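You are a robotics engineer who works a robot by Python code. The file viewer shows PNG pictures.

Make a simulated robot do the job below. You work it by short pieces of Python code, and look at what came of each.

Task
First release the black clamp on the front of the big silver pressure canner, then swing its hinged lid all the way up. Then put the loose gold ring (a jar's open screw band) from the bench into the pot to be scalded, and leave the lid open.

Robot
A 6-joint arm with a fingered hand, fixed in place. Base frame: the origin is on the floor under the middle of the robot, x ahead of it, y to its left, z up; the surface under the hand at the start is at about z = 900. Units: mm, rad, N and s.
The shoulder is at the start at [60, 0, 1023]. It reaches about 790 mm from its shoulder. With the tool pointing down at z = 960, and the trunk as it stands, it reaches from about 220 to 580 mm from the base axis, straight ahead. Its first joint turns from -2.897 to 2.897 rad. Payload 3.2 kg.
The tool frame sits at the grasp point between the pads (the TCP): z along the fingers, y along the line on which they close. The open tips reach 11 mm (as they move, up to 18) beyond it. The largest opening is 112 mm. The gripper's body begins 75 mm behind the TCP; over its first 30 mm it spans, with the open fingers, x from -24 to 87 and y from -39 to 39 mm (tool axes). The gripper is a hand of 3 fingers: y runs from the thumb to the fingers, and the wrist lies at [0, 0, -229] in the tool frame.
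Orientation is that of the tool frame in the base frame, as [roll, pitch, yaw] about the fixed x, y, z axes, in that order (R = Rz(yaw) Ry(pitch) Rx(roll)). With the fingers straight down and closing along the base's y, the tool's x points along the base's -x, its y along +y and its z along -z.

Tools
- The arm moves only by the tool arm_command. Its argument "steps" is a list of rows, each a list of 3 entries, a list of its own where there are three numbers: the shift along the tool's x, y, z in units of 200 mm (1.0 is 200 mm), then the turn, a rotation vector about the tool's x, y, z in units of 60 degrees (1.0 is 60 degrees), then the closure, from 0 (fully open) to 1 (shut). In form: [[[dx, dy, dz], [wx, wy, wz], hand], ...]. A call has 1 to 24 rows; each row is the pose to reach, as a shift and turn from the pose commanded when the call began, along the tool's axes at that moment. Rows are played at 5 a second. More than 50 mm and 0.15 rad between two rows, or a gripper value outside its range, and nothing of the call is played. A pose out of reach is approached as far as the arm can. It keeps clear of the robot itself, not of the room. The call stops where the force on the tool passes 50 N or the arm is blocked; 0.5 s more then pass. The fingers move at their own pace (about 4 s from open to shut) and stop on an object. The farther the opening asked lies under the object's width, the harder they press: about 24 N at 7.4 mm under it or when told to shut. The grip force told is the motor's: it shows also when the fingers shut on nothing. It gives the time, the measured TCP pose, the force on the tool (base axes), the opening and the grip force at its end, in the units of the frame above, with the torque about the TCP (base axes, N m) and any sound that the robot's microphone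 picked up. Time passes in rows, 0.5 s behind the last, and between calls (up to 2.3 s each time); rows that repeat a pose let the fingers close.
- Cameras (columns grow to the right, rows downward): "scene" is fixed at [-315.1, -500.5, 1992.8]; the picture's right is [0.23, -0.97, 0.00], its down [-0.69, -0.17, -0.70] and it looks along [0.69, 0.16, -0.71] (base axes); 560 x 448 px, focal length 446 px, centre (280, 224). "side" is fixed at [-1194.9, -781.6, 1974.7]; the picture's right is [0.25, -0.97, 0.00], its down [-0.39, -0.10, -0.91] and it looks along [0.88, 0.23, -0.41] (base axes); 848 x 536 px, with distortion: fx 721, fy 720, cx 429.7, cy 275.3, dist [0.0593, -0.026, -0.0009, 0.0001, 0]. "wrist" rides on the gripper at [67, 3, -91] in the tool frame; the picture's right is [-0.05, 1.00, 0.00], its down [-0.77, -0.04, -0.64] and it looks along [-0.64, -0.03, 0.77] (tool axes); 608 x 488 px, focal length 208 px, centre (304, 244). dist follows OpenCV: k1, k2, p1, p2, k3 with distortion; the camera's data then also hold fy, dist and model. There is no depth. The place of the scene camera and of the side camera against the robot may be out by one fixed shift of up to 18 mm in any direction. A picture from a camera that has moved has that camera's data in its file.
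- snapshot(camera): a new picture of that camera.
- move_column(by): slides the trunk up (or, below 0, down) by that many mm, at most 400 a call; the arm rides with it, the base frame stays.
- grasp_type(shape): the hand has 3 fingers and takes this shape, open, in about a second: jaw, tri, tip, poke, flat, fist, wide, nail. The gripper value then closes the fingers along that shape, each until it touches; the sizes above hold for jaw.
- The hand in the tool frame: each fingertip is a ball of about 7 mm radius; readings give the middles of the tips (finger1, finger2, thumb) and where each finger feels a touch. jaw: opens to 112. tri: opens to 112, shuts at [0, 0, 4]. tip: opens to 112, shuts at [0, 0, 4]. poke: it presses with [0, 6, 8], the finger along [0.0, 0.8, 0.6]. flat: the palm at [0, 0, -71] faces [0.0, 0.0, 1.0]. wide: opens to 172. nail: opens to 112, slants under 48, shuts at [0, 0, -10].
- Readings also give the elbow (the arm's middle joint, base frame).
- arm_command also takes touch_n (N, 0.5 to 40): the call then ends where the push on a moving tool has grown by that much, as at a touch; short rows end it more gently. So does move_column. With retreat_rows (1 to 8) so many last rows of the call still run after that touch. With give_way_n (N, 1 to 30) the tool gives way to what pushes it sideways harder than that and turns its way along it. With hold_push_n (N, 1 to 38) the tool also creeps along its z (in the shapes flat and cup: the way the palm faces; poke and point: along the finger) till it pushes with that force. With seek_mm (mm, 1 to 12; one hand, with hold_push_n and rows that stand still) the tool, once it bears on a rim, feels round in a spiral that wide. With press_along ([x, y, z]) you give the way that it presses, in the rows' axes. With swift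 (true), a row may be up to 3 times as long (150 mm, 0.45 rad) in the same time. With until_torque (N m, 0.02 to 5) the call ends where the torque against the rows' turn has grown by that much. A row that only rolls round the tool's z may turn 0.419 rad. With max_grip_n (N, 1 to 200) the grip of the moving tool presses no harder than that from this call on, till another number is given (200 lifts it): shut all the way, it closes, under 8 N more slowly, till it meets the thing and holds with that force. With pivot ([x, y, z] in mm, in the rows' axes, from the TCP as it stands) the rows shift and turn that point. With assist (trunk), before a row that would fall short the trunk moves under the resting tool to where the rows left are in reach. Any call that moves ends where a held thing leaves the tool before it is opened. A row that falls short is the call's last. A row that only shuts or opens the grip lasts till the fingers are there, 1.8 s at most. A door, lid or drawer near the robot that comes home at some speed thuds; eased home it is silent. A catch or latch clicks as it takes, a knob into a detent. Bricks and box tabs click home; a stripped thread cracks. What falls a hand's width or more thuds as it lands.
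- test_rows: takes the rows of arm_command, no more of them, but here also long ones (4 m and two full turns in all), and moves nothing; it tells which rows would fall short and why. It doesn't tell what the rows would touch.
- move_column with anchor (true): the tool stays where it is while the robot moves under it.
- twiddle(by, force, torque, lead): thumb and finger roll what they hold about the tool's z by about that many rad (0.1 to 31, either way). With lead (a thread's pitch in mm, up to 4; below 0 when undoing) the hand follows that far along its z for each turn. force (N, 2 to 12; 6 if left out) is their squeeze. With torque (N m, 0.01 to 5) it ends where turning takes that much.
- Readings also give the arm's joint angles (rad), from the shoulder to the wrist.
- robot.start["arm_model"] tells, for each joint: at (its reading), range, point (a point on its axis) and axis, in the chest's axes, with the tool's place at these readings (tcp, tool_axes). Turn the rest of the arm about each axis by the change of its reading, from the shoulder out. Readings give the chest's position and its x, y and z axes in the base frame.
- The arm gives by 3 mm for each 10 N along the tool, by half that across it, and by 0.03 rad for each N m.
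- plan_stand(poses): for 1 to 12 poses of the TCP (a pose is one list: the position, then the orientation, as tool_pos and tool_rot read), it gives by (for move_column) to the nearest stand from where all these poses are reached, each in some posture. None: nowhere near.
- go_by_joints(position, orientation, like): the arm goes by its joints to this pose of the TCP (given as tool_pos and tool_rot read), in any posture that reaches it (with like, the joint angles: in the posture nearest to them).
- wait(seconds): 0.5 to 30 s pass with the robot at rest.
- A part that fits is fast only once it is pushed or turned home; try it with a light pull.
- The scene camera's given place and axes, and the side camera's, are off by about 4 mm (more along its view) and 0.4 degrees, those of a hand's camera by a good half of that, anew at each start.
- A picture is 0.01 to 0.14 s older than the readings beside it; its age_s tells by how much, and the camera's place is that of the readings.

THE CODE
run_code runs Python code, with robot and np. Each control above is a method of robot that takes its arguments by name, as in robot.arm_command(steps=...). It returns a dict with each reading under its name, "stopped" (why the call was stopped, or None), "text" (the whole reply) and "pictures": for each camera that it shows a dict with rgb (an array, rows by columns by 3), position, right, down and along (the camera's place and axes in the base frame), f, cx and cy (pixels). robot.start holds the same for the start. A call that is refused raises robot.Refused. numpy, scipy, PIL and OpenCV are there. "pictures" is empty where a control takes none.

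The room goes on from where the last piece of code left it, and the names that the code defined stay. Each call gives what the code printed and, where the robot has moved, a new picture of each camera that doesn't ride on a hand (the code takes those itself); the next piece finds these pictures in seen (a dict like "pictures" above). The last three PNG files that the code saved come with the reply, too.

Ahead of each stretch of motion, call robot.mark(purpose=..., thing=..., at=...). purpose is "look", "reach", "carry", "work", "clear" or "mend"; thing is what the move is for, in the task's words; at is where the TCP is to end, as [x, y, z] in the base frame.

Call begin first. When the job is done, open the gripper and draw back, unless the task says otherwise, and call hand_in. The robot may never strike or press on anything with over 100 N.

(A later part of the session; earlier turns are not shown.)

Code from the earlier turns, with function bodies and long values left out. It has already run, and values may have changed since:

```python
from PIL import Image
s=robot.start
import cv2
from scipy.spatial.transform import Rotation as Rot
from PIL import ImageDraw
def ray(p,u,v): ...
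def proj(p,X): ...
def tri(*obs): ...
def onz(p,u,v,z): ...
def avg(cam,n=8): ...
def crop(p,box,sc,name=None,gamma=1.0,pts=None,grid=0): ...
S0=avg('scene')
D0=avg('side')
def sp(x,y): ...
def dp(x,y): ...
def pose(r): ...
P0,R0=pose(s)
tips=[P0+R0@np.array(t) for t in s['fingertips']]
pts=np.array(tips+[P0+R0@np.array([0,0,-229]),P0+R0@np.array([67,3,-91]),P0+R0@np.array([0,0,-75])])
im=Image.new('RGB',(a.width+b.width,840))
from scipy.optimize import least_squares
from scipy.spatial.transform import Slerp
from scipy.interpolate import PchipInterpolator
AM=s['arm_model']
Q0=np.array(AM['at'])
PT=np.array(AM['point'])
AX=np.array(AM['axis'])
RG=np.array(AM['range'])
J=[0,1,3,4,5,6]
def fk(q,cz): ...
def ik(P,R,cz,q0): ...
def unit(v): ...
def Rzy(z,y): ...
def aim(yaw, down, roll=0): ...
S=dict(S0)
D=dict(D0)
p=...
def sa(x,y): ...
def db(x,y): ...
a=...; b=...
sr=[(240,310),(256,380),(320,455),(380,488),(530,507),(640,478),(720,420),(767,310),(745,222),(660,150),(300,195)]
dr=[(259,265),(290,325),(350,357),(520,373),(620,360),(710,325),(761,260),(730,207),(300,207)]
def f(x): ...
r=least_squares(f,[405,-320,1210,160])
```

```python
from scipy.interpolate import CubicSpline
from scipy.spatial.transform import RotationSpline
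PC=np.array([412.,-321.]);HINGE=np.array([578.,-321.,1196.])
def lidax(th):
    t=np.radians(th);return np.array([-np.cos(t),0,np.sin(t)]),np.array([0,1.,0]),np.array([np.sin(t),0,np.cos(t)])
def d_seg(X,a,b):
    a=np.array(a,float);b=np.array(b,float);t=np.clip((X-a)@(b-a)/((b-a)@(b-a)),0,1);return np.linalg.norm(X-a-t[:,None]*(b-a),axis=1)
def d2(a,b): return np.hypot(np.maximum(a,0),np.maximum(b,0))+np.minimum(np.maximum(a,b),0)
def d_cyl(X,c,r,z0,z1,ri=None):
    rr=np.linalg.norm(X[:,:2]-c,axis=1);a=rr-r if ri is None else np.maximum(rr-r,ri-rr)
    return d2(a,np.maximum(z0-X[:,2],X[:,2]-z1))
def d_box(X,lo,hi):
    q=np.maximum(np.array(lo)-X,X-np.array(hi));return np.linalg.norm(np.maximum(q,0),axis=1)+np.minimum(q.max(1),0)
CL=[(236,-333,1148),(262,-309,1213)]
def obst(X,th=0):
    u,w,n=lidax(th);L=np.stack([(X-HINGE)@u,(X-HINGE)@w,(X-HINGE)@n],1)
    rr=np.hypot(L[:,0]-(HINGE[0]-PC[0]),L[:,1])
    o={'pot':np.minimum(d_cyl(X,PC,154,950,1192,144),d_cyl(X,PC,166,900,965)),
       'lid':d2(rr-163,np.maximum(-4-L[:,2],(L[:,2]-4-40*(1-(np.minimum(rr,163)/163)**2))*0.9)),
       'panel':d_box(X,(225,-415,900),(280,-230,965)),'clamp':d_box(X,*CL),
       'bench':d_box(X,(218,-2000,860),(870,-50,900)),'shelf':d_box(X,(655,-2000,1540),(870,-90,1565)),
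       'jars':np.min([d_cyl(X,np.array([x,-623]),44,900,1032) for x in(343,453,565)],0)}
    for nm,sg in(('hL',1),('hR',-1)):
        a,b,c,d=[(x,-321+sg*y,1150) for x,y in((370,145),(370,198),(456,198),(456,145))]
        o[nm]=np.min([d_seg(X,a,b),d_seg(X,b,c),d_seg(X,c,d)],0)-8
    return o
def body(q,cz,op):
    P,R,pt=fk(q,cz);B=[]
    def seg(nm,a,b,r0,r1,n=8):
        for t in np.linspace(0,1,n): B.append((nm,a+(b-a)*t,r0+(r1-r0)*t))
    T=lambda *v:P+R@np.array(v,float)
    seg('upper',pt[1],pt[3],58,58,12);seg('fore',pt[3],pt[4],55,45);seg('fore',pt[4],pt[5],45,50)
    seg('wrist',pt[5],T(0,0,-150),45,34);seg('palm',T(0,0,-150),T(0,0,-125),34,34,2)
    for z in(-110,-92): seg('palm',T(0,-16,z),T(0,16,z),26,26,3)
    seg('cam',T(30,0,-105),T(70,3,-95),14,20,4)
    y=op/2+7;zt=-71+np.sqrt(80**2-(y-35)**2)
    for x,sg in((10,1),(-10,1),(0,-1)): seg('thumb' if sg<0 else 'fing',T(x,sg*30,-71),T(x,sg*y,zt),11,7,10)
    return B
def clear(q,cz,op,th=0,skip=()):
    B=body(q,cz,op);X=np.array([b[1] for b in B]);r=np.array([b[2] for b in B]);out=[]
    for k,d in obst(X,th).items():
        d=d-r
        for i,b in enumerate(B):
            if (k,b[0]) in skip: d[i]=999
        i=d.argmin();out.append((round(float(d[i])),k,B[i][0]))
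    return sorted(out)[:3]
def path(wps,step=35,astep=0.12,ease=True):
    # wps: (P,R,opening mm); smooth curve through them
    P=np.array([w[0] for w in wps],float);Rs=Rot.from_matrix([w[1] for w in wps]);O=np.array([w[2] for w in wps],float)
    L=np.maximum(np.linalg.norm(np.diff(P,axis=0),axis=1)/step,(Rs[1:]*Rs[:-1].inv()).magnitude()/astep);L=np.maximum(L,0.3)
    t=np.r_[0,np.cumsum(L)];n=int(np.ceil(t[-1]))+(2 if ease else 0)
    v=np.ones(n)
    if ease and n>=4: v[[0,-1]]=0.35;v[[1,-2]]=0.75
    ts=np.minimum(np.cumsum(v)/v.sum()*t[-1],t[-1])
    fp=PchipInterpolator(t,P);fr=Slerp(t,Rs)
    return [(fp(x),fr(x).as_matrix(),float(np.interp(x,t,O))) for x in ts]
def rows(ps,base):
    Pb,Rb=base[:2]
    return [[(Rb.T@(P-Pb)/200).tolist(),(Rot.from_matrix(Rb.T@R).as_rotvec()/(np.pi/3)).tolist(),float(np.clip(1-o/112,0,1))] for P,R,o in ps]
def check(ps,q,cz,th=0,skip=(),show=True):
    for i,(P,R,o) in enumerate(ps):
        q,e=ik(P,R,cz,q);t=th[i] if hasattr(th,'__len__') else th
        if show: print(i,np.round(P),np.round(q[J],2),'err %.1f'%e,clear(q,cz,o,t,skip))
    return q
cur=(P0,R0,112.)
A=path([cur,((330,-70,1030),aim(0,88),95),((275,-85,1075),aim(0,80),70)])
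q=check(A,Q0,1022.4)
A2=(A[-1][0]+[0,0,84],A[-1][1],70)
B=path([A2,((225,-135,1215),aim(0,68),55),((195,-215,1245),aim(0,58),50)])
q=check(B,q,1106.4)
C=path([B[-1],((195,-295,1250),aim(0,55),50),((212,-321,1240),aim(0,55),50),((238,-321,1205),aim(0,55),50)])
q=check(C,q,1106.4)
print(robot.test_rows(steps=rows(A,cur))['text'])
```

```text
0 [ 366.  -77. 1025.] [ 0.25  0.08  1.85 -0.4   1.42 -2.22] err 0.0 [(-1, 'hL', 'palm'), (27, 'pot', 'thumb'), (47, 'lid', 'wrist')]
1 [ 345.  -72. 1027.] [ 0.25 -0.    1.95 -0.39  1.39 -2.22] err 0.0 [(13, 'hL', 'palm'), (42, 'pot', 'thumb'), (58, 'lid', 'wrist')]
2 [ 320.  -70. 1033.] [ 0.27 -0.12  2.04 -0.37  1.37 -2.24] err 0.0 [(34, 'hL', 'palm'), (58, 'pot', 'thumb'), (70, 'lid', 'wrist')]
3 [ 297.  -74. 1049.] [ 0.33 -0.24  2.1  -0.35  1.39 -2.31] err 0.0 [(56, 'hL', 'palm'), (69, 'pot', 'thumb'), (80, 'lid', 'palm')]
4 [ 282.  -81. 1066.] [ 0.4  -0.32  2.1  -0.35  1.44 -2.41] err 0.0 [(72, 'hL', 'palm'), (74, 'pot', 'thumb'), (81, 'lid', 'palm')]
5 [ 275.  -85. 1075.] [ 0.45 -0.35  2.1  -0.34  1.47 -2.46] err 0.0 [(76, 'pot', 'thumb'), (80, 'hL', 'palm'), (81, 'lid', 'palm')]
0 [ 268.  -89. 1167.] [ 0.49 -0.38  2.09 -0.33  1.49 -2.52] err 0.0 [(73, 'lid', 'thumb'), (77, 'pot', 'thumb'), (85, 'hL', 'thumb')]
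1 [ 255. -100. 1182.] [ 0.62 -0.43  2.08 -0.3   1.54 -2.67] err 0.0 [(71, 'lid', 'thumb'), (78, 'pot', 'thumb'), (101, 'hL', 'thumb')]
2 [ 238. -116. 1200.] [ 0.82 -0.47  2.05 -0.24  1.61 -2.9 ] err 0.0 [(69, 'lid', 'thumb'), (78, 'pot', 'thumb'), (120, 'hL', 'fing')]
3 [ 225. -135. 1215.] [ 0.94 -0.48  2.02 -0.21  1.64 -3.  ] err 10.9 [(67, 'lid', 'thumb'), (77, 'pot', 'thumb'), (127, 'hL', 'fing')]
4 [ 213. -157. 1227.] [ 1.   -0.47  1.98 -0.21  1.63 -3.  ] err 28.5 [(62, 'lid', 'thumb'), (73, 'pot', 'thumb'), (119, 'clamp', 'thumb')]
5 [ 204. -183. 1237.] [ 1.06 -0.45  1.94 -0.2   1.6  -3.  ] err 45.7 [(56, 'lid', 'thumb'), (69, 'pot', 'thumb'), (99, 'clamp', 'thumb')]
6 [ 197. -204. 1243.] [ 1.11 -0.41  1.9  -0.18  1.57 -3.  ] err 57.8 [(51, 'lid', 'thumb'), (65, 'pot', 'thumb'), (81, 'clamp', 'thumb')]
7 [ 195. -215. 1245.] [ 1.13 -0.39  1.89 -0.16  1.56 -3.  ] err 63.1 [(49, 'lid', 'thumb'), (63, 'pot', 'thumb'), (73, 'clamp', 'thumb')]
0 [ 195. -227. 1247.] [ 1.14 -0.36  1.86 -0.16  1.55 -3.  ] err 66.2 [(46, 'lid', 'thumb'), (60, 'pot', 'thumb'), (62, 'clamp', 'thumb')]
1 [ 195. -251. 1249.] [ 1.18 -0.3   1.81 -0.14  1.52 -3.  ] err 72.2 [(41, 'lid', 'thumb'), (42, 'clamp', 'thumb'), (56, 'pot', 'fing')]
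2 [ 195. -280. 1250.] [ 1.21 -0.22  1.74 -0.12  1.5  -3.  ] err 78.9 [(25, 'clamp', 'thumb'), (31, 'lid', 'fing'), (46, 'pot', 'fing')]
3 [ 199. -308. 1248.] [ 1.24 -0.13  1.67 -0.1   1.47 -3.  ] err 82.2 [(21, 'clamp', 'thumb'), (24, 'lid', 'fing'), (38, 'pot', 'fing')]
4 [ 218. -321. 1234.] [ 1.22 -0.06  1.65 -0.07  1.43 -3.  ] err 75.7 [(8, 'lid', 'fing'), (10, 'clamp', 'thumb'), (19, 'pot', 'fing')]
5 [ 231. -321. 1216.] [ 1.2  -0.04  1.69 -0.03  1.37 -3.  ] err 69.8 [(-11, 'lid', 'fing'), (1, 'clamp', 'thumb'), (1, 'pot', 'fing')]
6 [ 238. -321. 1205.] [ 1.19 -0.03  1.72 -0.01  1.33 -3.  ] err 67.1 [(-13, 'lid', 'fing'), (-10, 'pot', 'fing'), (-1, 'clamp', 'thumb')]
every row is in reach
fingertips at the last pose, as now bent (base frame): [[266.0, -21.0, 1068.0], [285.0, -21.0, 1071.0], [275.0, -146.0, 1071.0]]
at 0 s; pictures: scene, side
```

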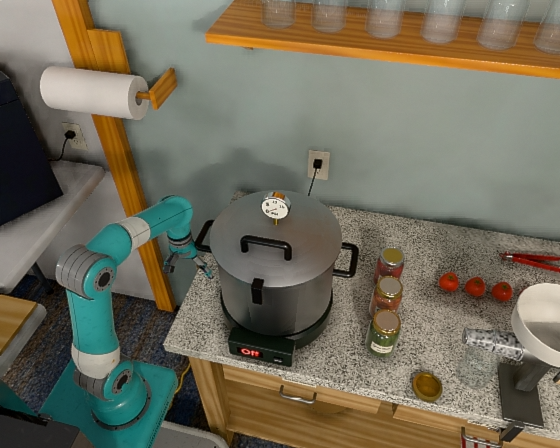

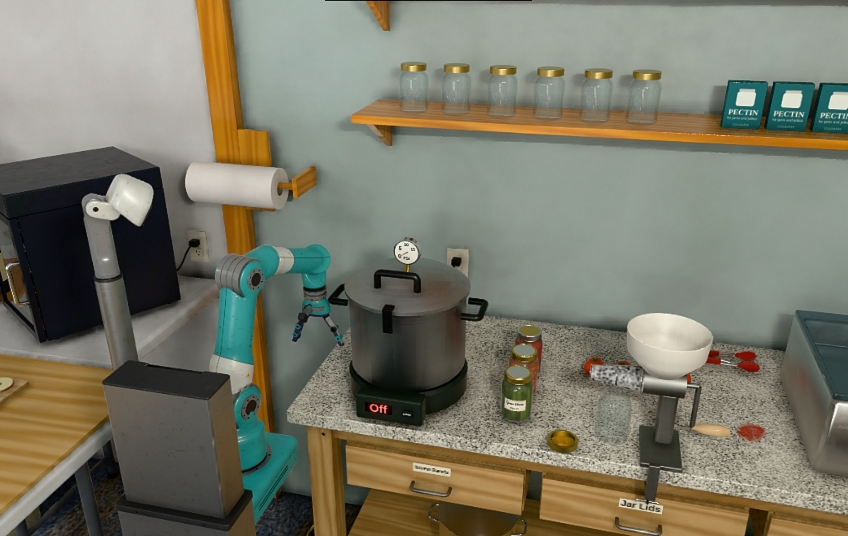

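```python
A=path([cur,((335,-70,1028),aim(0,88,3),100),((285,-82,1062),aim(-3,80,32),80),((260,-108,1100),aim(-5,70,62),60)])
qA=check(A,Q0,1022.4)
A2=(A[-1][0]+[0,0,84],A[-1][1],60)
B=path([A2,((222,-170,1200),aim(-5,55,95),55),((195,-245,1210),aim(-3,42,135),50)])
qB=check(B,qA,1106.4)
C=path([B[-1],((190,-300,1215),aim(0,33,170),50),((208,-321,1210),aim(0,30,180),50),((238,-321,1195),aim(0,30,180),50)])
qC=check(C,qB,1106.4)
for dn in (0,15,30,45):
    for X in [(238,-321,1195),(195,-321,1152)]:
        print(dn,X,ik(np.array(X),aim(0,dn,180),1106.4,qC))
        print(robot.test_rows(steps=rows([A[-1]]+[(p[0]-[0,0,84],p[1],p[2]) for p in (B[-1],(np.array(X),aim(0,dn,179),50))],cur))['text'][:200])
```

```text
0 [ 363.  -77. 1026.] [ 0.25  0.07  1.87 -0.4   1.42 -2.21] err 0.0 [(0, 'hL', 'palm'), (28, 'pot', 'thumb'), (48, 'lid', 'wrist')]
1 [ 338.  -70. 1027.] [ 0.25 -0.03  1.98 -0.38  1.38 -2.17] err 0.0 [(19, 'hL', 'palm'), (46, 'pot', 'thumb'), (62, 'lid', 'wrist')]
2 [ 322.  -71. 1032.] [ 0.28 -0.11  2.04 -0.36  1.36 -2.09] err 0.0 [(34, 'hL', 'palm'), (58, 'pot', 'thumb'), (68, 'lid', 'wrist')]
3 [ 310.  -72. 1038.] [ 0.31 -0.17  2.08 -0.35  1.36 -2.01] err 0.0 [(46, 'hL', 'palm'), (67, 'pot', 'thumb'), (74, 'lid', 'wrist')]
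4 [ 300.  -75. 1045.] [ 0.34 -0.22  2.1  -0.34  1.37 -1.94] err 0.0 [(57, 'hL', 'palm'), (76, 'pot', 'thumb'), (79, 'lid', 'wrist')]
5 [ 292.  -78. 1053.] [ 0.37 -0.27  2.11 -0.33  1.38 -1.86] err 0.0 [(67, 'hL', 'palm'), (83, 'lid', 'palm'), (83, 'pot', 'thumb')]
6 [ 286.  -82. 1061.] [ 0.4  -0.32  2.12 -0.33  1.39 -1.78] err 0.0 [(73, 'hL', 'palm'), (85, 'lid', 'palm'), (90, 'pot', 'thumb')]
7 [ 279.  -85. 1069.] [ 0.45 -0.36  2.13 -0.31  1.39 -1.73] err 0.0 [(77, 'hL', 'fing'), (88, 'lid', 'palm'), (96, 'pot', 'thumb')]
8 [ 273.  -90. 1076.] [ 0.5  -0.39  2.14 -0.28  1.4  -1.69] err 0.0 [(76, 'hL', 'fing'), (90, 'lid', 'palm'), (99, 'pot', 'palm')]
9 [ 268.  -95. 1084.] [ 0.56 -0.43  2.14 -0.25  1.41 -1.64] err 0.0 [(75, 'hL', 'fing'), (92, 'lid', 'palm'), (101, 'pot', 'palm')]
10 [ 263. -101. 1091.] [ 0.62 -0.45  2.13 -0.23  1.42 -1.6 ] err 0.0 [(73, 'hL', 'fing'), (93, 'lid', 'palm'), (94, 'pot', 'fing')]
11 [ 261. -106. 1097.] [ 0.67 -0.47  2.13 -0.21  1.43 -1.56] err 0.0 [(71, 'hL', 'fing'), (88, 'pot', 'fing'), (91, 'lid', 'palm')]
12 [ 260. -108. 1100.] [ 0.69 -0.48  2.13 -0.2   1.43 -1.54] err 0.0 [(70, 'hL', 'fing'), (85, 'pot', 'fing'), (90, 'lid', 'fing')]
0 [ 257. -112. 1185.] [ 0.73 -0.48  2.13 -0.18  1.43 -1.56] err 0.0 [(71, 'hL', 'fing'), (73, 'lid', 'fing'), (82, 'pot', 'fing')]
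1 [ 252. -120. 1188.] [ 0.83 -0.49  2.14 -0.12  1.44 -1.6 ] err 0.0 [(66, 'lid', 'fing'), (75, 'pot', 'fing'), (76, 'hL', 'fing')]
2 [ 244. -130. 1191.] [ 0.96 -0.5   2.15 -0.05  1.47 -1.66] err 0.0 [(59, 'lid', 'fing'), (68, 'pot', 'fing'), (86, 'hL', 'fing')]
3 [ 238. -141. 1194.] [ 1.09 -0.5   2.15  0.01  1.49 -1.71] err 0.0 [(52, 'lid', 'fing'), (62, 'pot', 'fing'), (95, 'hL', 'fing')]
4 [ 231. -152. 1196.] [ 1.21 -0.49  2.16  0.07  1.52 -1.75] err 0.0 [(46, 'lid', 'fing'), (57, 'pot', 'fing'), (103, 'hL', 'fing')]
5 [ 225. -163. 1199.] [ 1.31 -0.48  2.16  0.12  1.54 -1.77] err 0.0 [(42, 'lid', 'fing'), (53, 'pot', 'fing'), (110, 'hL', 'fing')]
6 [ 220. -174. 1201.] [ 1.4  -0.45  2.16  0.16  1.57 -1.78] err 0.0 [(39, 'lid', 'fing'), (50, 'pot', 'fing'), (111, 'clamp', 'fing')]
7 [ 215. -185. 1203.] [ 1.48 -0.41  2.14  0.18  1.62 -1.78] err 0.0 [(36, 'lid', 'fing'), (48, 'pot', 'fing'), (97, 'clamp', 'fing')]
8 [ 211. -197. 1204.] [ 1.54 -0.37  2.12  0.21  1.66 -1.77] err 0.0 [(35, 'lid', 'fing'), (47, 'pot', 'fing'), (83, 'clamp', 'fing')]
9 [ 206. -208. 1206.] [ 1.6  -0.32  2.1   0.23  1.69 -1.74] err 0.0 [(35, 'lid', 'fing'), (47, 'pot', 'fing'), (69, 'clamp', 'fing')]
10 [ 202. -220. 1208.] [ 1.64 -0.28  2.08  0.25  1.71 -1.71] err 0.0 [(35, 'lid', 'fing'), (47, 'pot', 'fing'), (56, 'clamp', 'fing')]
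11 [ 198. -232. 1209.] [ 1.68 -0.24  2.07  0.27  1.73 -1.66] err 0.0 [(37, 'lid', 'fing'), (45, 'clamp', 'fing'), (49, 'pot', 'fing')]
12 [ 196. -241. 1210.] [ 1.71 -0.2   2.05  0.29  1.74 -1.62] err 0.0 [(37, 'lid', 'fing'), (38, 'clamp', 'fing'), (50, 'pot', 'fing')]
13 [ 195. -245. 1210.] [ 1.72 -0.19  2.05  0.3   1.74 -1.6 ] err 0.0 [(35, 'clamp', 'fing'), (37, 'lid', 'fing'), (50, 'pot', 'fing')]
0 [ 194. -248. 1211.] [ 1.72 -0.18  2.04  0.3   1.76 -1.57] err 0.0 [(34, 'clamp', 'fing'), (38, 'lid', 'fing'), (51, 'pot', 'fing')]
1 [ 193. -254. 1212.] [ 1.74 -0.14  2.01  0.31  1.78 -1.52] err 0.0 [(31, 'clamp', 'fing'), (38, 'lid', 'fing'), (52, 'pot', 'fing')]
2 [ 191. -264. 1214.] [ 1.75 -0.1   1.98  0.31  1.81 -1.45] err 0.0 [(28, 'clamp', 'fing'), (39, 'lid', 'fing'), (52, 'pot', 'fing')]
3 [ 190. -274. 1215.] [ 1.76 -0.05  1.95  0.33  1.83 -1.38] err 0.0 [(24, 'clamp', 'fing'), (39, 'lid', 'fing'), (53, 'pot', 'fing')]
4 [ 190. -285. 1215.] [ 1.77 -0.01  1.92  0.34  1.85 -1.3 ] err 0.0 [(23, 'clamp', 'fing'), (40, 'lid', 'fing'), (53, 'pot', 'fing')]
5 [ 190. -296. 1215.] [ 1.77  0.03  1.89  0.36  1.86 -1.21] err 0.0 [(24, 'clamp', 'fing'), (41, 'lid', 'fing'), (53, 'pot', 'fing')]
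6 [ 193. -309. 1214.] [ 1.77  0.08  1.86  0.4   1.86 -1.12] err 0.0 [(23, 'clamp', 'fing'), (39, 'lid', 'fing'), (52, 'pot', 'fing')]
7 [ 207. -321. 1210.] [ 1.73  0.12  1.85  0.46  1.81 -1.  ] err 0.0 [(19, 'clamp', 'fing'), (27, 'lid', 'fing'), (39, 'pot', 'fing')]
8 [ 226. -321. 1201.] [ 1.67  0.13  1.89  0.53  1.72 -0.96] err 0.0 [(7, 'lid', 'fing'), (13, 'clamp', 'fing'), (19, 'pot', 'fing')]
9 [ 238. -321. 1195.] [ 1.63  0.13  1.91  0.57  1.67 -0.94] err 0.0 [(-6, 'lid', 'fing'), (6, 'pot', 'fing'), (12, 'clamp', 'fing')]
0 (238, -321, 1195) (array([ 1.728,  0.342,  0.   ,  2.107,  0.757,  2.056, -1.577]), np.float64(2.101377293608462e-05))
every row is in reach
fingertips at the last pose, as now bent (base frame): [[242.0, -381.0, 1122.0], [242.0, -381.0, 1102.0], [241.0, -256.0, 1109.0]]
0 (195, -321, 1152) (array([ 1.855,  0.474,  0.   ,  2.104,  0.592,  2.134, -1.763]), np.float64(2.7063731099233082e-05))
every row is in reach
fingertips at the last pose, as now bent (base frame): [[199.0, -381.0, 1079.0], [199.0, -381.0, 1059.0], [198.0, -256.0, 1066.0]]
15 (238, -321, 1195) (array([ 1.704,  0.215,  0.   ,  2.021,  0.708,  1.829, -1.25 ]), np.float64(9.651357129431328e-06))
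every row is in reach
fingertips at the last pose, as now bent (base frame): [[245.0, -381.0, 1120.0], [240.0, -381.0, 1101.0], [241.0, -256.0, 1108.0]]
15 (195, -321, 1152) (array([ 1.833,  0.324,  0.   ,  2.055,  0.597,  1.891, -1.446]), np.float64(1.5084196299932247e-05))
every row is in reach
fingertips at the last pose, as now bent (base frame): [[202.0, -381.0, 1077.0], [197.0, -381.0, 1058.0], [198.0, -256.0, 1065.0]]
30 (238, -321, 1195) (array([ 1.633,  0.129,  0.   ,  1.906,  0.567,  1.67 , -0.941]), np.float64(6.822694483399554e-13))
every row is in reach
fingertips at the last pose, as now bent (base frame): [[247.0, -381.0, 1118.0], [237.0, -381.0, 1100.0], [240.0, -256.0, 1108.0]]
30 (195, -321, 1152) (array([ 1.765,  0.205,  0.   ,  1.983,  0.517,  1.701, -1.145]), np.float64(5.882035789181286e-06))
every row is in reach
fingertips at the last pose, as now bent (base frame): [[204.0, -381.0, 1075.0], [194.0, -381.0, 1057.0], [197.0, -256.0, 1065.0]]
45 (238, -321, 1195) (array([ 1.52 ,  0.09 ,  0.   ,  1.77 ,  0.343,  1.589, -0.644]), np.float64(1.035335089245353e-05))
every row is in reach
fingertips at the last pose, as now bent (base frame): [[249.0, -381.0, 1115.0], [235.0, -381.0, 1101.0], [240.0, -256.0, 1107.0]]
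45 (195, -321, 1152) (array([ 1.654,  0.126,  0.   ,  1.892,  0.354,  1.566, -0.843]), np.float64(4.2486373297877445e-06))
every row is in reach
fingertips at the last pose, as now bent (base frame): [[206.0, -381.0, 1072.0], [192.0, -381.0, 1058.0], [197.0, -256.0, 1064.0]]
at 0 s; pictures: scene, side
```

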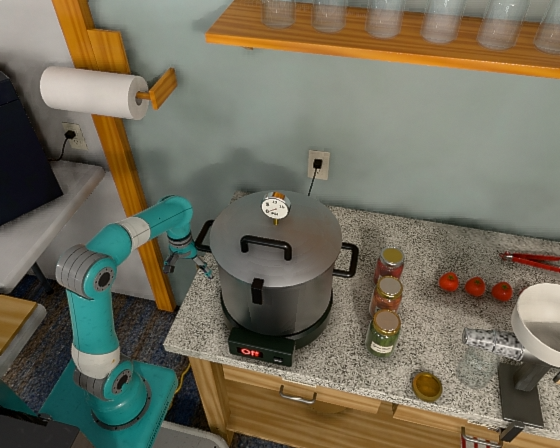

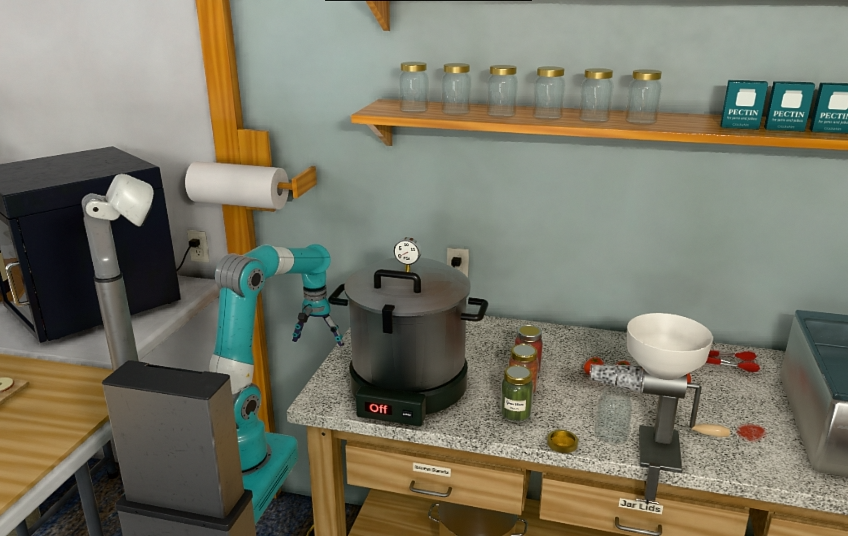

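```python
KEYS=['t','tool_pos','tool_rot','wrist_force','ft_torque','gripper_width','gripper_force','fingertips','joint angles']
def go(ps,full=False,**kw):
    global cur,last
    r=robot.arm_command(steps=rows(ps,cur),**kw);last=r
    if r['stopped'] or 'give_way_n' in kw or 'hold_push_n' in kw: cur=(*pose(r),ps[-1][2])
    else: cur=ps[-1]
    print(r['text']);print('stopped:',r['stopped'],'| off',np.round(pose(r)[0]-ps[-1][0],1));return r
A=path([cur,((335,-70,1028),aim(0,88,3),112),((285,-82,1062),aim(-3,80,32),112),((255,-105,1100),aim(-5,70,62),112)],astep=0.135)
qA=check(A,Q0,1022.4,show=False);print(clear(qA,1022.4,112),clear(qA,1106.4,112))
robot.mark(purpose='reach',thing='black clamp',at=[238,-321,1198])
r=go(A)
W1=avg('wrist',4)
r=robot.move_column(by=83);print(r['text']);last=r
cur=(*pose(r),112.)
W2=avg('wrist',4)
crop(W1,(0,0,608,488),2,'a.png',0.7,grid=50);crop(W2,(0,0,608,488),2,'b.png',0.7,grid=50)
```

```text
[(58, 'hL', 'fing'), (90, 'pot', 'fing'), (94, 'lid', 'fing')] [(67, 'hL', 'fing'), (81, 'lid', 'fing'), (91, 'pot', 'fing')]
t: 2.9
tool_pos: [253.9, -102.9, 1099.0]
tool_rot: [2.832, 0.166, 1.943]
wrist_force: [0.4, 0.1, -0.5]
ft_torque: [0.03, -0.03, 0.0]
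gripper_width: 112.0
gripper_force: 0.1
shape: jaw
fingertips: [[9.8, 62.2, 5.6], [-10.1, 62.9, 4.3], [0.1, -62.4, 3.1]]
joint angles: [0.691, -0.503, 0.0, 2.143, -0.206, 1.436, -1.545]
elbow: [-24.8, 73.1, 1299.9]
joints allow a turn about the tool's z of: [4.538, -1.396]
trunk travel left (down, up): [-506.0, 84.0]
chest position: [-1.0, -0.2, 1022.4]
chest axes: [[1.0, 0.0, 0.0002], [0.0, 1.0, -0.0002], [-0.0002, 0.0002, 1.0]]
stopped: None | off [-1.1  2.1 -1. ]
t: 4.4
tool_pos: [254.5, -102.9, 1181.7]
tool_rot: [2.832, 0.166, 1.945]
wrist_force: [0.3, -0.2, -0.3]
ft_torque: [0.01, 0.01, -0.01]
gripper_width: 112.0
gripper_force: 0.0
shape: jaw
fingertips: [[9.8, 62.2, 5.6], [-10.1, 62.9, 4.3], [0.1, -62.4, 3.1]]
joint angles: [0.689, -0.503, 0.0, 2.145, -0.208, 1.435, -1.545]
elbow: [-27.9, 71.7, 1381.7]
trunk travel left (down, up): [-589.0, 1.0]
chest position: [-0.4, -0.3, 1105.7]
chest axes: [[1.0, 0.0, 0.0001], [0.0, 1.0, -0.0001], [-0.0001, 0.0001, 1.0]]
at 4 s; pictures: scene, side, a.png, b.png
```

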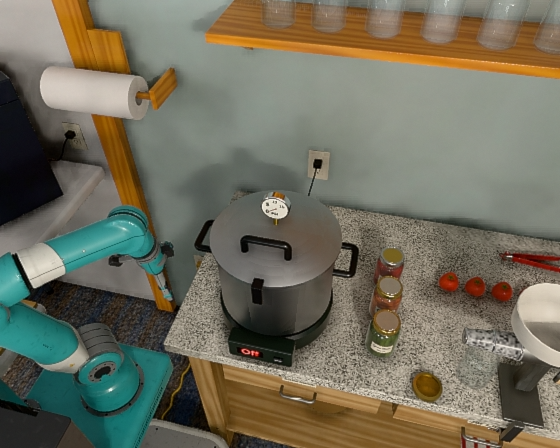

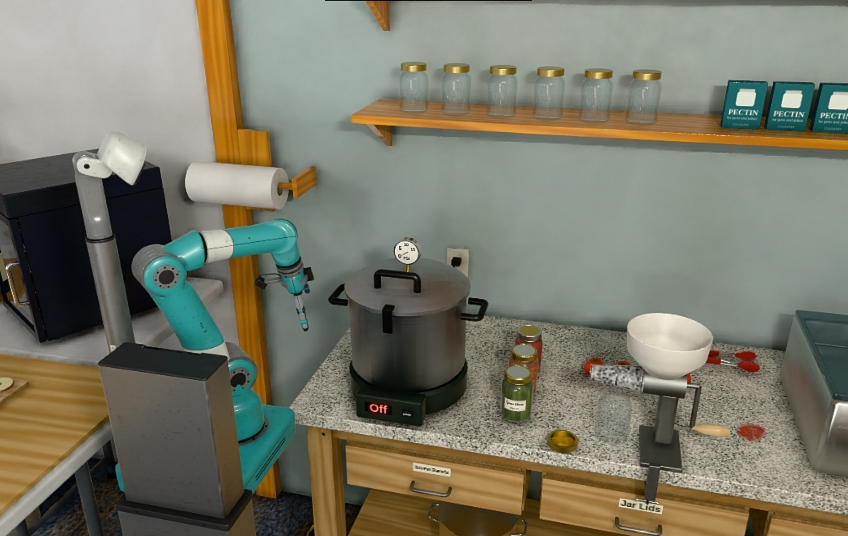

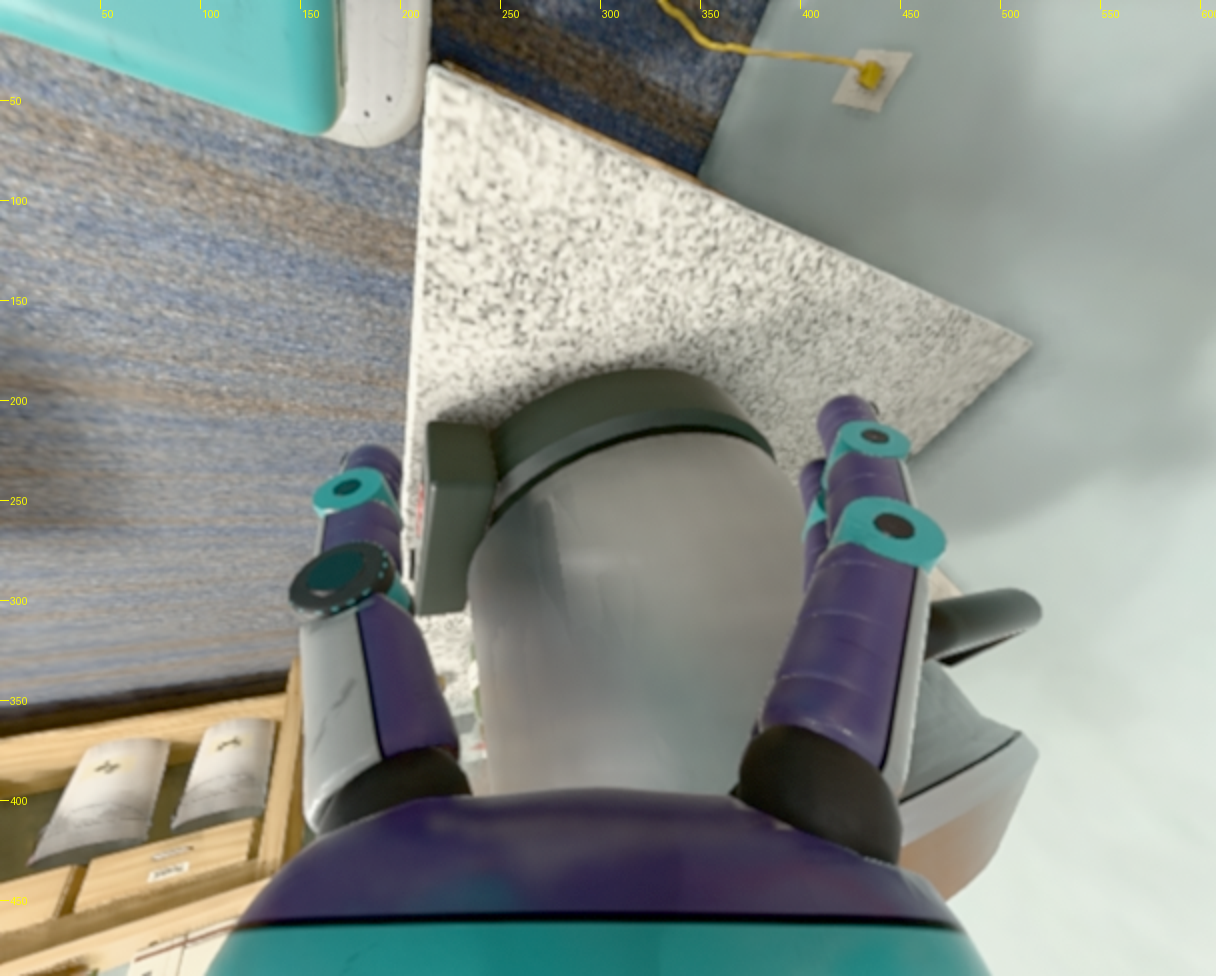

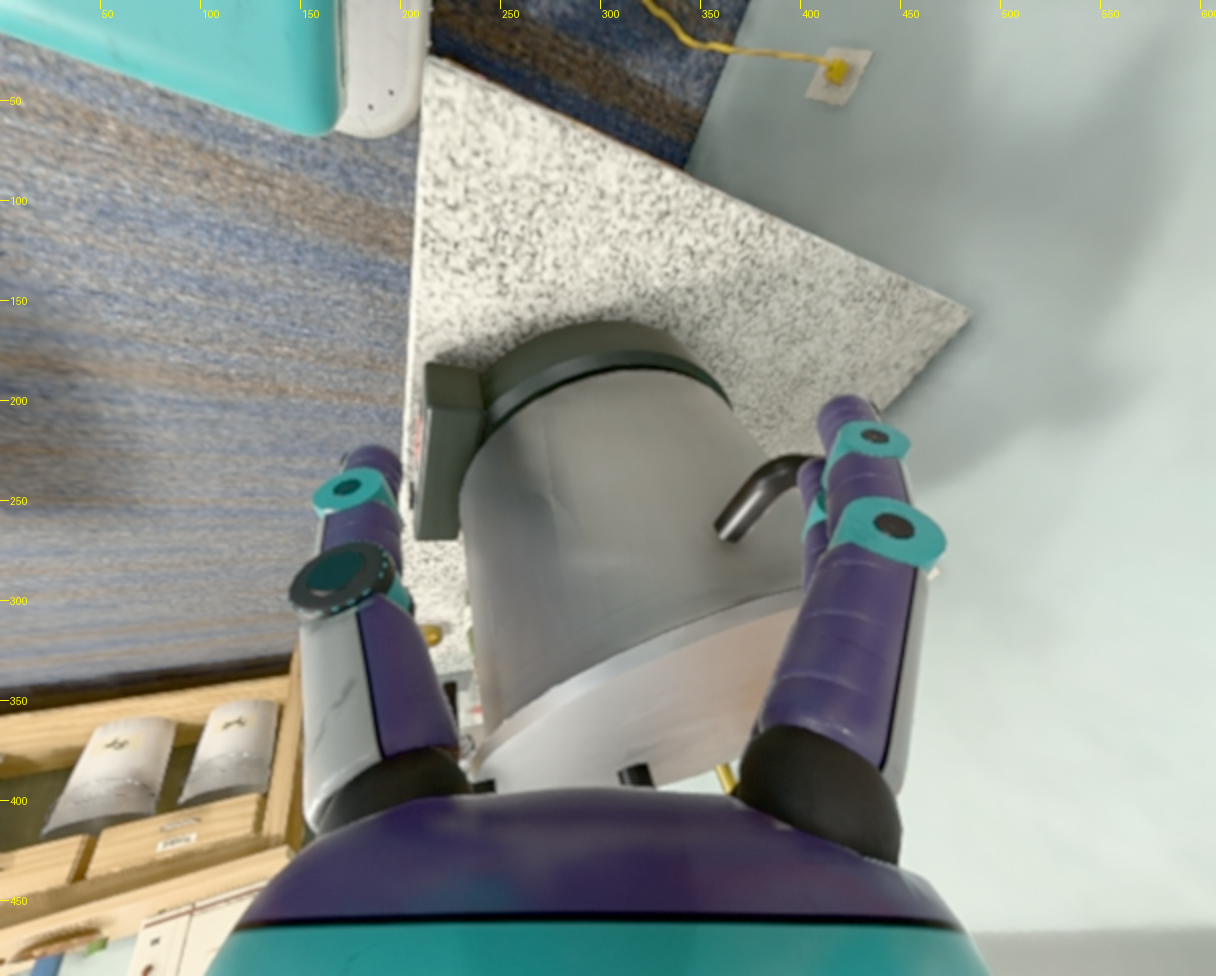

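```python
def circ(c,r,z,n=90): return np.array([[c[0]+r*np.cos(a),c[1]+r*np.sin(a),z] for a in np.linspace(0,2*np.pi,n)])
crop(W1,(440,280,540,460),6,'a.png',1.0,circ(PC,163,1196),grid=10)
cp=np.array([[x,y,z] for x,z in((237,1149),(237,1211),(261,1211)) for y in(-310,-332)])
crop(W2,(200,300,300,410),10,'b.png',0.7,np.r_[cp,circ(PC,163,1196)],grid=10)
print(W1['position'],W2['position'])
print('corner',tri((W1,214.5,33),(W2,213.5,28),(S,150+57/4,160+738/4),(D,280+29/4,220+768/4)))
print('foot L',tri((W2,317,384),sa(178,303),db(211,386)))
print('gauge foot',tri((W2,361,383),(S,150+504/4,160+259/4)))
print('clamp bot',tri((W2,222.5,341),sa(272,935),db(279,932)))
print('clamp top back',tri((W2,247.5,395),sa(288,636),db(303,596)))
```

```text
[ 203.2  -39.1 1173.2] [ 202.6  -38.5 1256.2]
corner (array([215.919, -51.674, 894.999]), [1.8, 2.1, 2.1, 1.8])
foot L (array([ 320.719, -271.126, 1227.177]), [0.3, 0.9, 1.0])
gauge foot (array([ 409.756, -321.144, 1235.606]), [0.8, 0.8])
clamp bot (array([ 236.727, -310.506, 1150.73 ]), [0.4, 1.2, 1.2])
clamp top back (array([ 258.807, -309.891, 1213.15 ]), [1.1, 1.3, 1.1])
at 4 s; pictures: a.png, b.png
```

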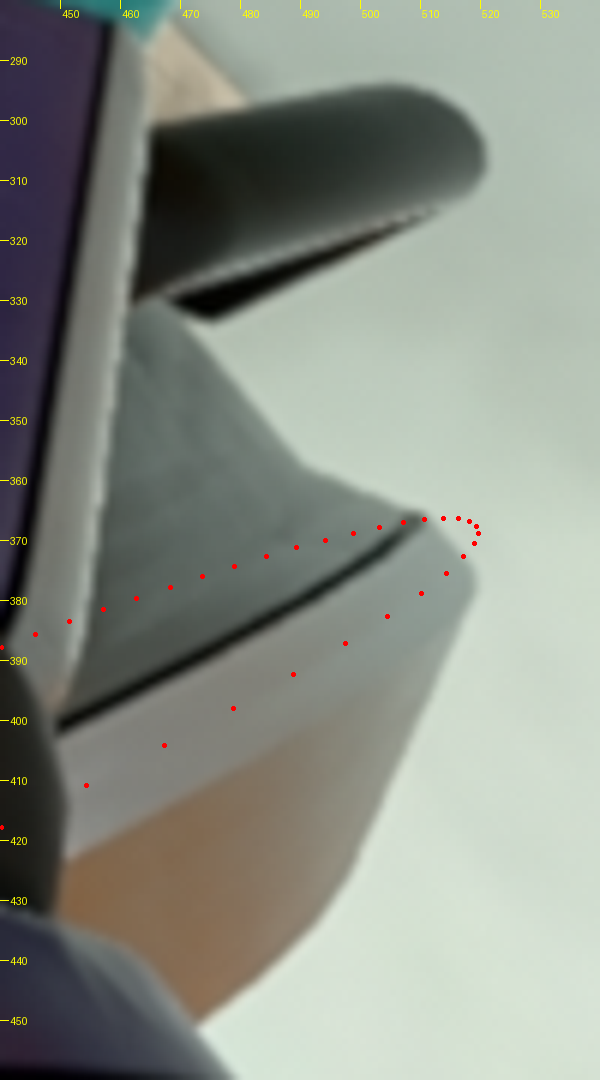

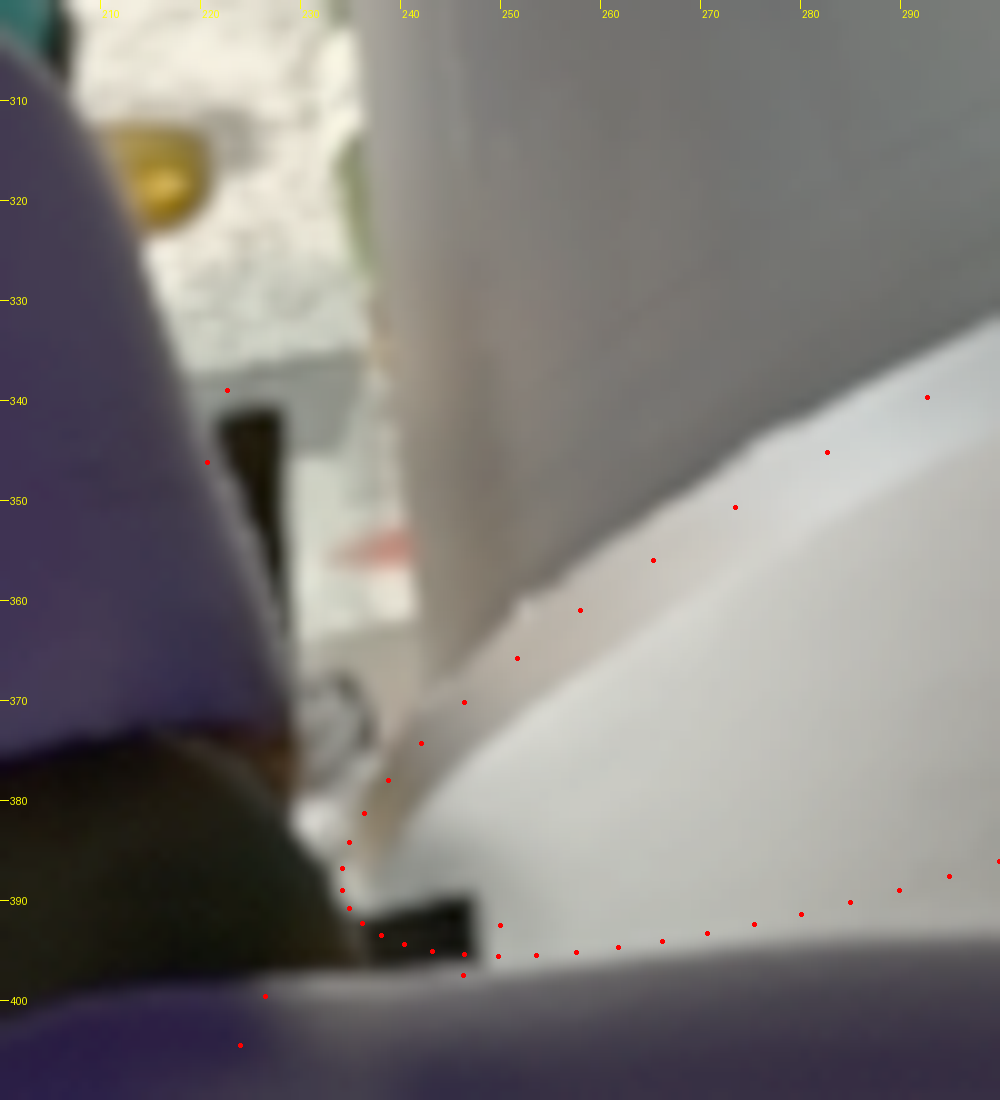

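```python
CZ=1105.7
def qnow(): return np.array(last['joint angles'])
r=robot.grasp_type(shape='tip');print(r['text']);last=r
G=np.array([239.5,-321,1202]);RC=aim(0,50,180);PG=G-RC[:,2]*6
B=path([cur,((215,-170,1205),aim(-5,60,100),90),((200,-260,1238),aim(-3,52,150),65),(PG-RC[:,2]*36,RC,50)],astep=0.135)
qB=check(B,qnow(),CZ)
print(robot.test_rows(steps=rows(B,cur))['text'])
```

```text
t: 5.3
tool_pos: [254.5, -103.0, 1181.9]
tool_rot: [2.832, 0.166, 1.945]
wrist_force: [-1.2, 0.8, 0.1]
ft_torque: [0.01, 0.0, -0.01]
gripper_width: 112.0
gripper_force: 0.0
shape: tip
fingertips: [[9.8, 62.2, 5.6], [-10.1, 62.9, 4.3], [0.1, -62.4, 3.1]]
joint angles: [0.689, -0.503, 0.0, 2.143, -0.208, 1.436, -1.545]
elbow: [-27.9, 71.7, 1381.7]
trunk travel left (down, up): [-589.0, 1.0]
chest position: [-0.4, -0.3, 1105.7]
chest axes: [[1.0, 0.0, 0.0001], [0.0, 1.0, -0.0001], [-0.0001, 0.0001, 1.0]]
0 [ 251. -107. 1183.] [ 0.73 -0.51  2.15 -0.19  1.44 -1.55] err 0.0 [(68, 'hL', 'fing'), (78, 'lid', 'fing'), (87, 'pot', 'fing')]
1 [ 244. -117. 1186.] [ 0.84 -0.51  2.15 -0.14  1.47 -1.58] err 0.0 [(67, 'lid', 'fing'), (73, 'hL', 'fing'), (77, 'pot', 'fing')]
2 [ 235. -130. 1191.] [ 0.99 -0.51  2.14 -0.09  1.51 -1.62] err 0.0 [(55, 'lid', 'fing'), (66, 'pot', 'fing'), (84, 'hL', 'fing')]
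3 [ 227. -143. 1195.] [ 1.12 -0.5   2.13 -0.05  1.55 -1.64] err 0.0 [(46, 'lid', 'fing'), (57, 'pot', 'fing'), (96, 'hL', 'fing')]
4 [ 220. -156. 1200.] [ 1.23 -0.48  2.11 -0.01  1.58 -1.64] err 0.0 [(39, 'lid', 'fing'), (52, 'pot', 'fing'), (106, 'hL', 'fing')]
5 [ 215. -169. 1205.] [ 1.31 -0.45  2.09  0.03  1.6  -1.61] err 0.0 [(35, 'lid', 'fing'), (48, 'pot', 'fing'), (110, 'clamp', 'fing')]
6 [ 212. -183. 1210.] [ 1.38 -0.41  2.05  0.04  1.64 -1.56] err 0.0 [(33, 'lid', 'fing'), (46, 'pot', 'fing'), (92, 'clamp', 'fing')]
7 [ 208. -196. 1217.] [ 1.43 -0.36  2.    0.05  1.69 -1.5 ] err 0.0 [(33, 'lid', 'fing'), (47, 'pot', 'fing'), (75, 'clamp', 'fing')]
8 [ 205. -210. 1224.] [ 1.48 -0.31  1.95  0.06  1.73 -1.43] err 0.0 [(36, 'lid', 'fing'), (50, 'pot', 'fing'), (60, 'clamp', 'fing')]
9 [ 203. -224. 1230.] [ 1.51 -0.27  1.9   0.06  1.76 -1.34] err 0.0 [(39, 'lid', 'fing'), (47, 'clamp', 'fing'), (54, 'pot', 'fing')]
10 [ 201. -238. 1235.] [ 1.54 -0.22  1.85  0.08  1.78 -1.24] err 0.0 [(37, 'clamp', 'fing'), (42, 'lid', 'fing'), (57, 'pot', 'fing')]
11 [ 200. -253. 1238.] [ 1.57 -0.17  1.81  0.1   1.79 -1.14] err 0.0 [(30, 'clamp', 'fing'), (44, 'lid', 'fing'), (58, 'pot', 'fing')]
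12 [ 200. -268. 1238.] [ 1.57 -0.12  1.77  0.11  1.79 -1.02] err 0.0 [(27, 'clamp', 'fing'), (42, 'lid', 'fing'), (58, 'pot', 'fing')]
13 [ 203. -285. 1238.] [ 1.57 -0.06  1.71  0.12  1.8  -0.89] err 0.0 [(26, 'clamp', 'fing'), (40, 'lid', 'fing'), (55, 'pot', 'fing')]
14 [ 207. -302. 1237.] [ 1.56  0.01  1.65  0.12  1.8  -0.76] err 0.0 [(22, 'clamp', 'fing'), (37, 'lid', 'fing'), (52, 'pot', 'fing')]
15 [ 211. -315. 1235.] [ 1.56  0.05  1.6   0.13  1.8  -0.65] err 0.0 [(22, 'clamp', 'fing'), (34, 'lid', 'fing'), (49, 'pot', 'fing')]
16 [ 213. -321. 1234.] [ 1.55  0.08  1.58  0.14  1.8  -0.61] err 0.0 [(23, 'clamp', 'thumb'), (33, 'lid', 'fing'), (47, 'pot', 'fing')]
every row is in reach
fingertips at the last pose, as now bent (base frame): [[224.0, -384.0, 1236.0], [208.0, -384.0, 1223.0], [215.0, -259.0, 1231.0]]
at 5 s; pictures: scene, side
```

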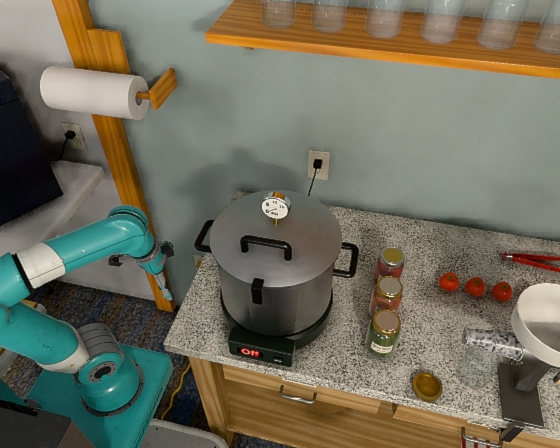

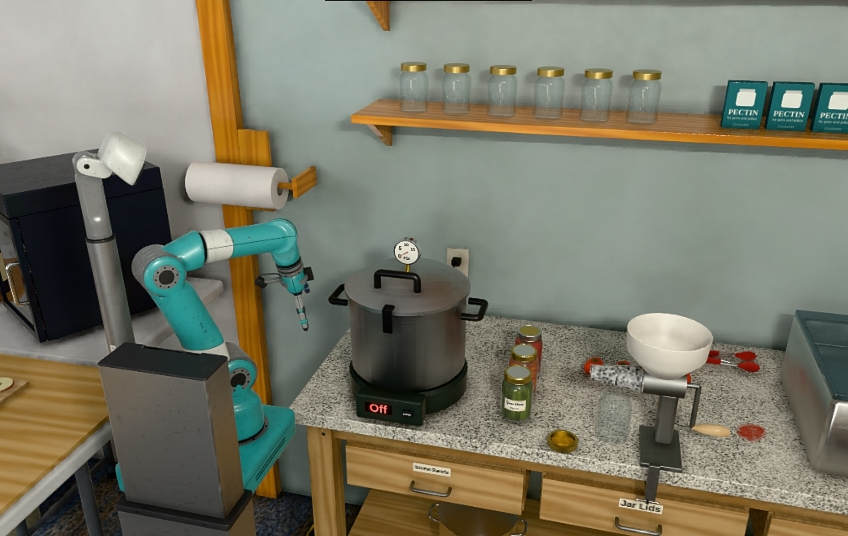

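```python
robot.mark(purpose='reach',thing='black clamp',at=PG.tolist())
r=go(B)
W3=avg('wrist',4)
cp=np.array([[x,y,z] for x,z in((236,1150),(236,1212),(259,1212)) for y in(-310,-332)])
def tipsb(r):
    P,R=pose(r);return np.array([P+R@np.array(t) for t in r['fingertips']])
print(tipsb(r))
crop(W3,(0,0,608,488),2,'a.png',0.7,np.r_[cp,tipsb(r),circ(PC,163,1200)],grid=50)
```

```text
t: 9.2
tool_pos: [212.7, -321.3, 1233.6]
tool_rot: [-3.137, -0.699, -0.003]
wrist_force: [-0.1, 0.1, -0.1]
ft_torque: [0.0, 0.01, 0.01]
gripper_width: 48.1
gripper_force: 0.0
shape: tip
fingertips: [[9.5, 30.2, 3.8], [-9.7, 30.0, 3.9], [-0.2, -31.5, 3.4]]
joint angles: [1.552, 0.087, 0.0, 1.567, 0.134, 1.81, -0.606]
elbow: [60.1, -61.2, 1395.2]
joints allow a turn about the tool's z of: [3.491, -2.269]
trunk travel left (down, up): [-589.0, 1.0]
chest position: [-0.3, -0.5, 1105.7]
chest axes: [[1.0, 0.0, 0.0], [0.0, 1.0, 0.0001], [0.0, -0.0001, 1.0]]
stopped: None | off [ 0.2 -0.3 -0.6]
[[ 222.416 -351.512 1236.698]
 [ 207.783 -351.267 1224.268]
 [ 214.736 -289.791 1230.979]]
at 9 s; pictures: scene, side, a.png
```

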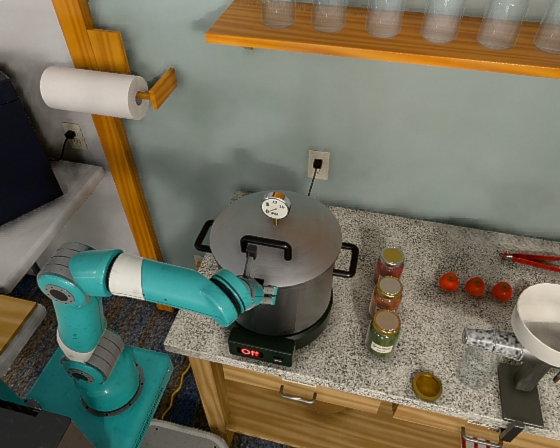

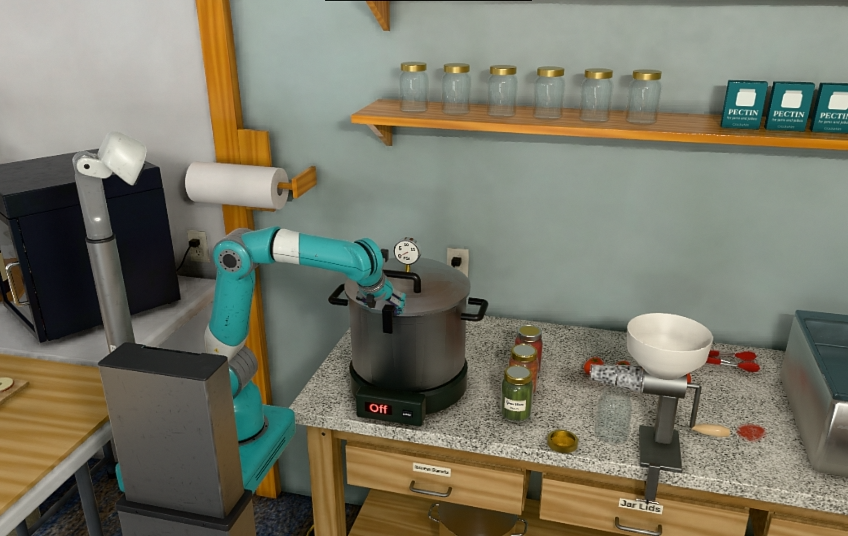

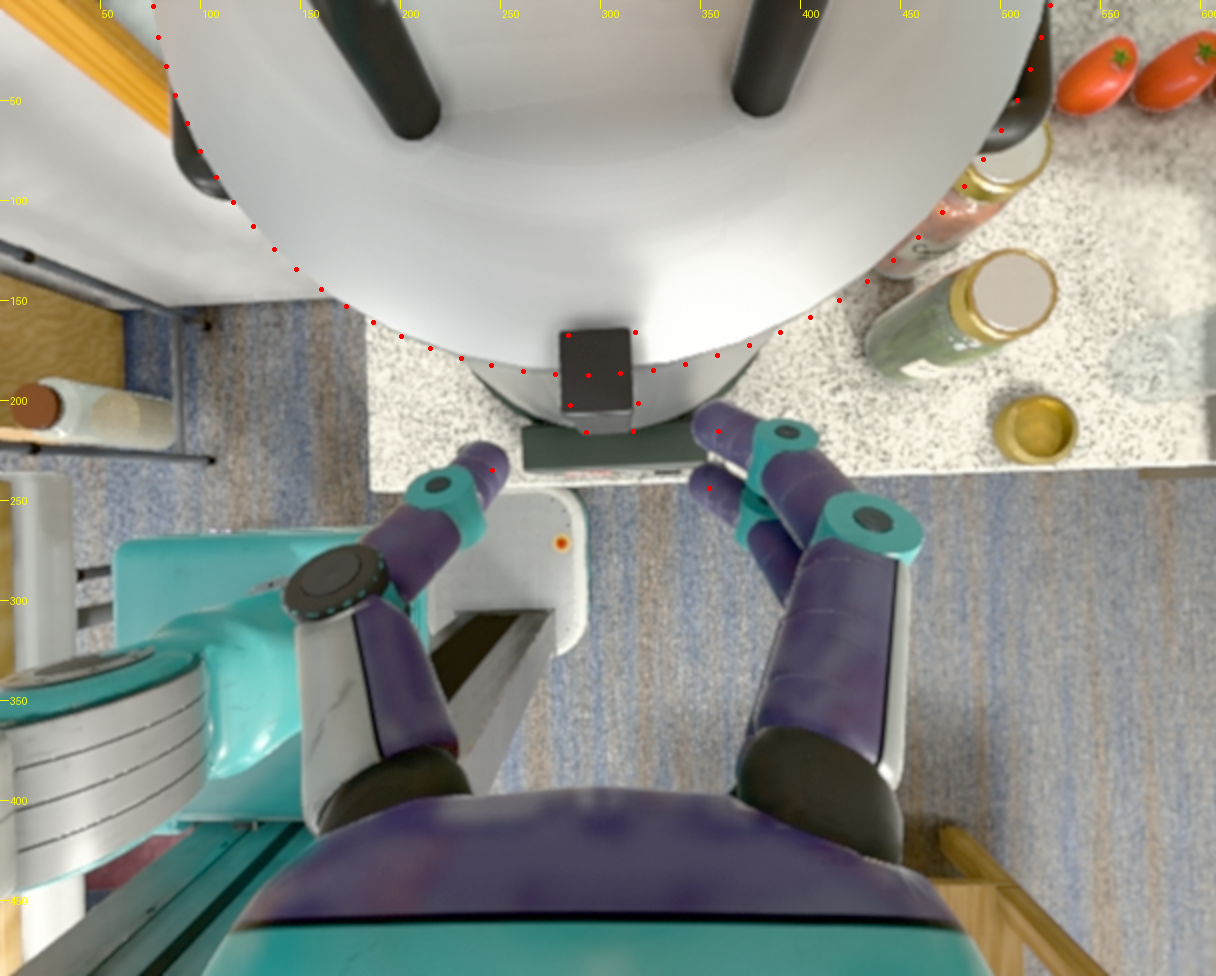

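```python
crop(W3,(220,150,390,260),7,'a.png',0.6,np.r_[cp,tipsb(last)],grid=10)
crop(W3,(480,180,560,250),12,'b.png',0.9,None,grid=10)
for n,w,a,b in [('top front L',(281,205.5),(255,752),(267,662)),('top front R',(317,203.7),(380,772),(383,672)),('top back L',(280,165.5),(288,636),(303,596)),('top back R',(315.5,163.5),(407,653),(418,606)),('foot L',(206.5,56),(178,303),(211,386)),('foot R',(380.5,44),(697,400),(689,438))]:
    print(n,*tri((W3,*w),(W3,*w),sa(*a),db(*b)))
print('ring',tri((W3,519.5,214.5),(S,427.7,385),(D,562.8,438.7)))
print('green jar',tri((W3,506,145.5),(S,150+948/4,160+645/4)))
```

```text
top front L [ 235.113 -308.585 1210.307] [1.6, 1.6, 0.8, 2.5]
top front R [ 235.565 -332.029 1210.461] [1.5, 1.5, 0.5, 2.5]
top back L [ 260.617 -308.387 1212.164] [1.0, 1.0, 0.3, 2.0]
top back R [ 261.12  -331.349 1212.413] [1.0, 1.0, 0.7, 2.5]
foot L [ 320.808 -269.756 1227.136] [1.3, 1.3, 0.4, 2.2]
foot R [ 324.241 -370.801 1224.114] [0.4, 0.4, 1.0, 1.3]
ring (array([ 257.239, -747.648,  913.063]), [0.6, 1.3, 0.9])
green jar (array([ 347.234, -622.942, 1024.541]), [1.3, 1.3])
at 9 s; pictures: a.png, b.png
```

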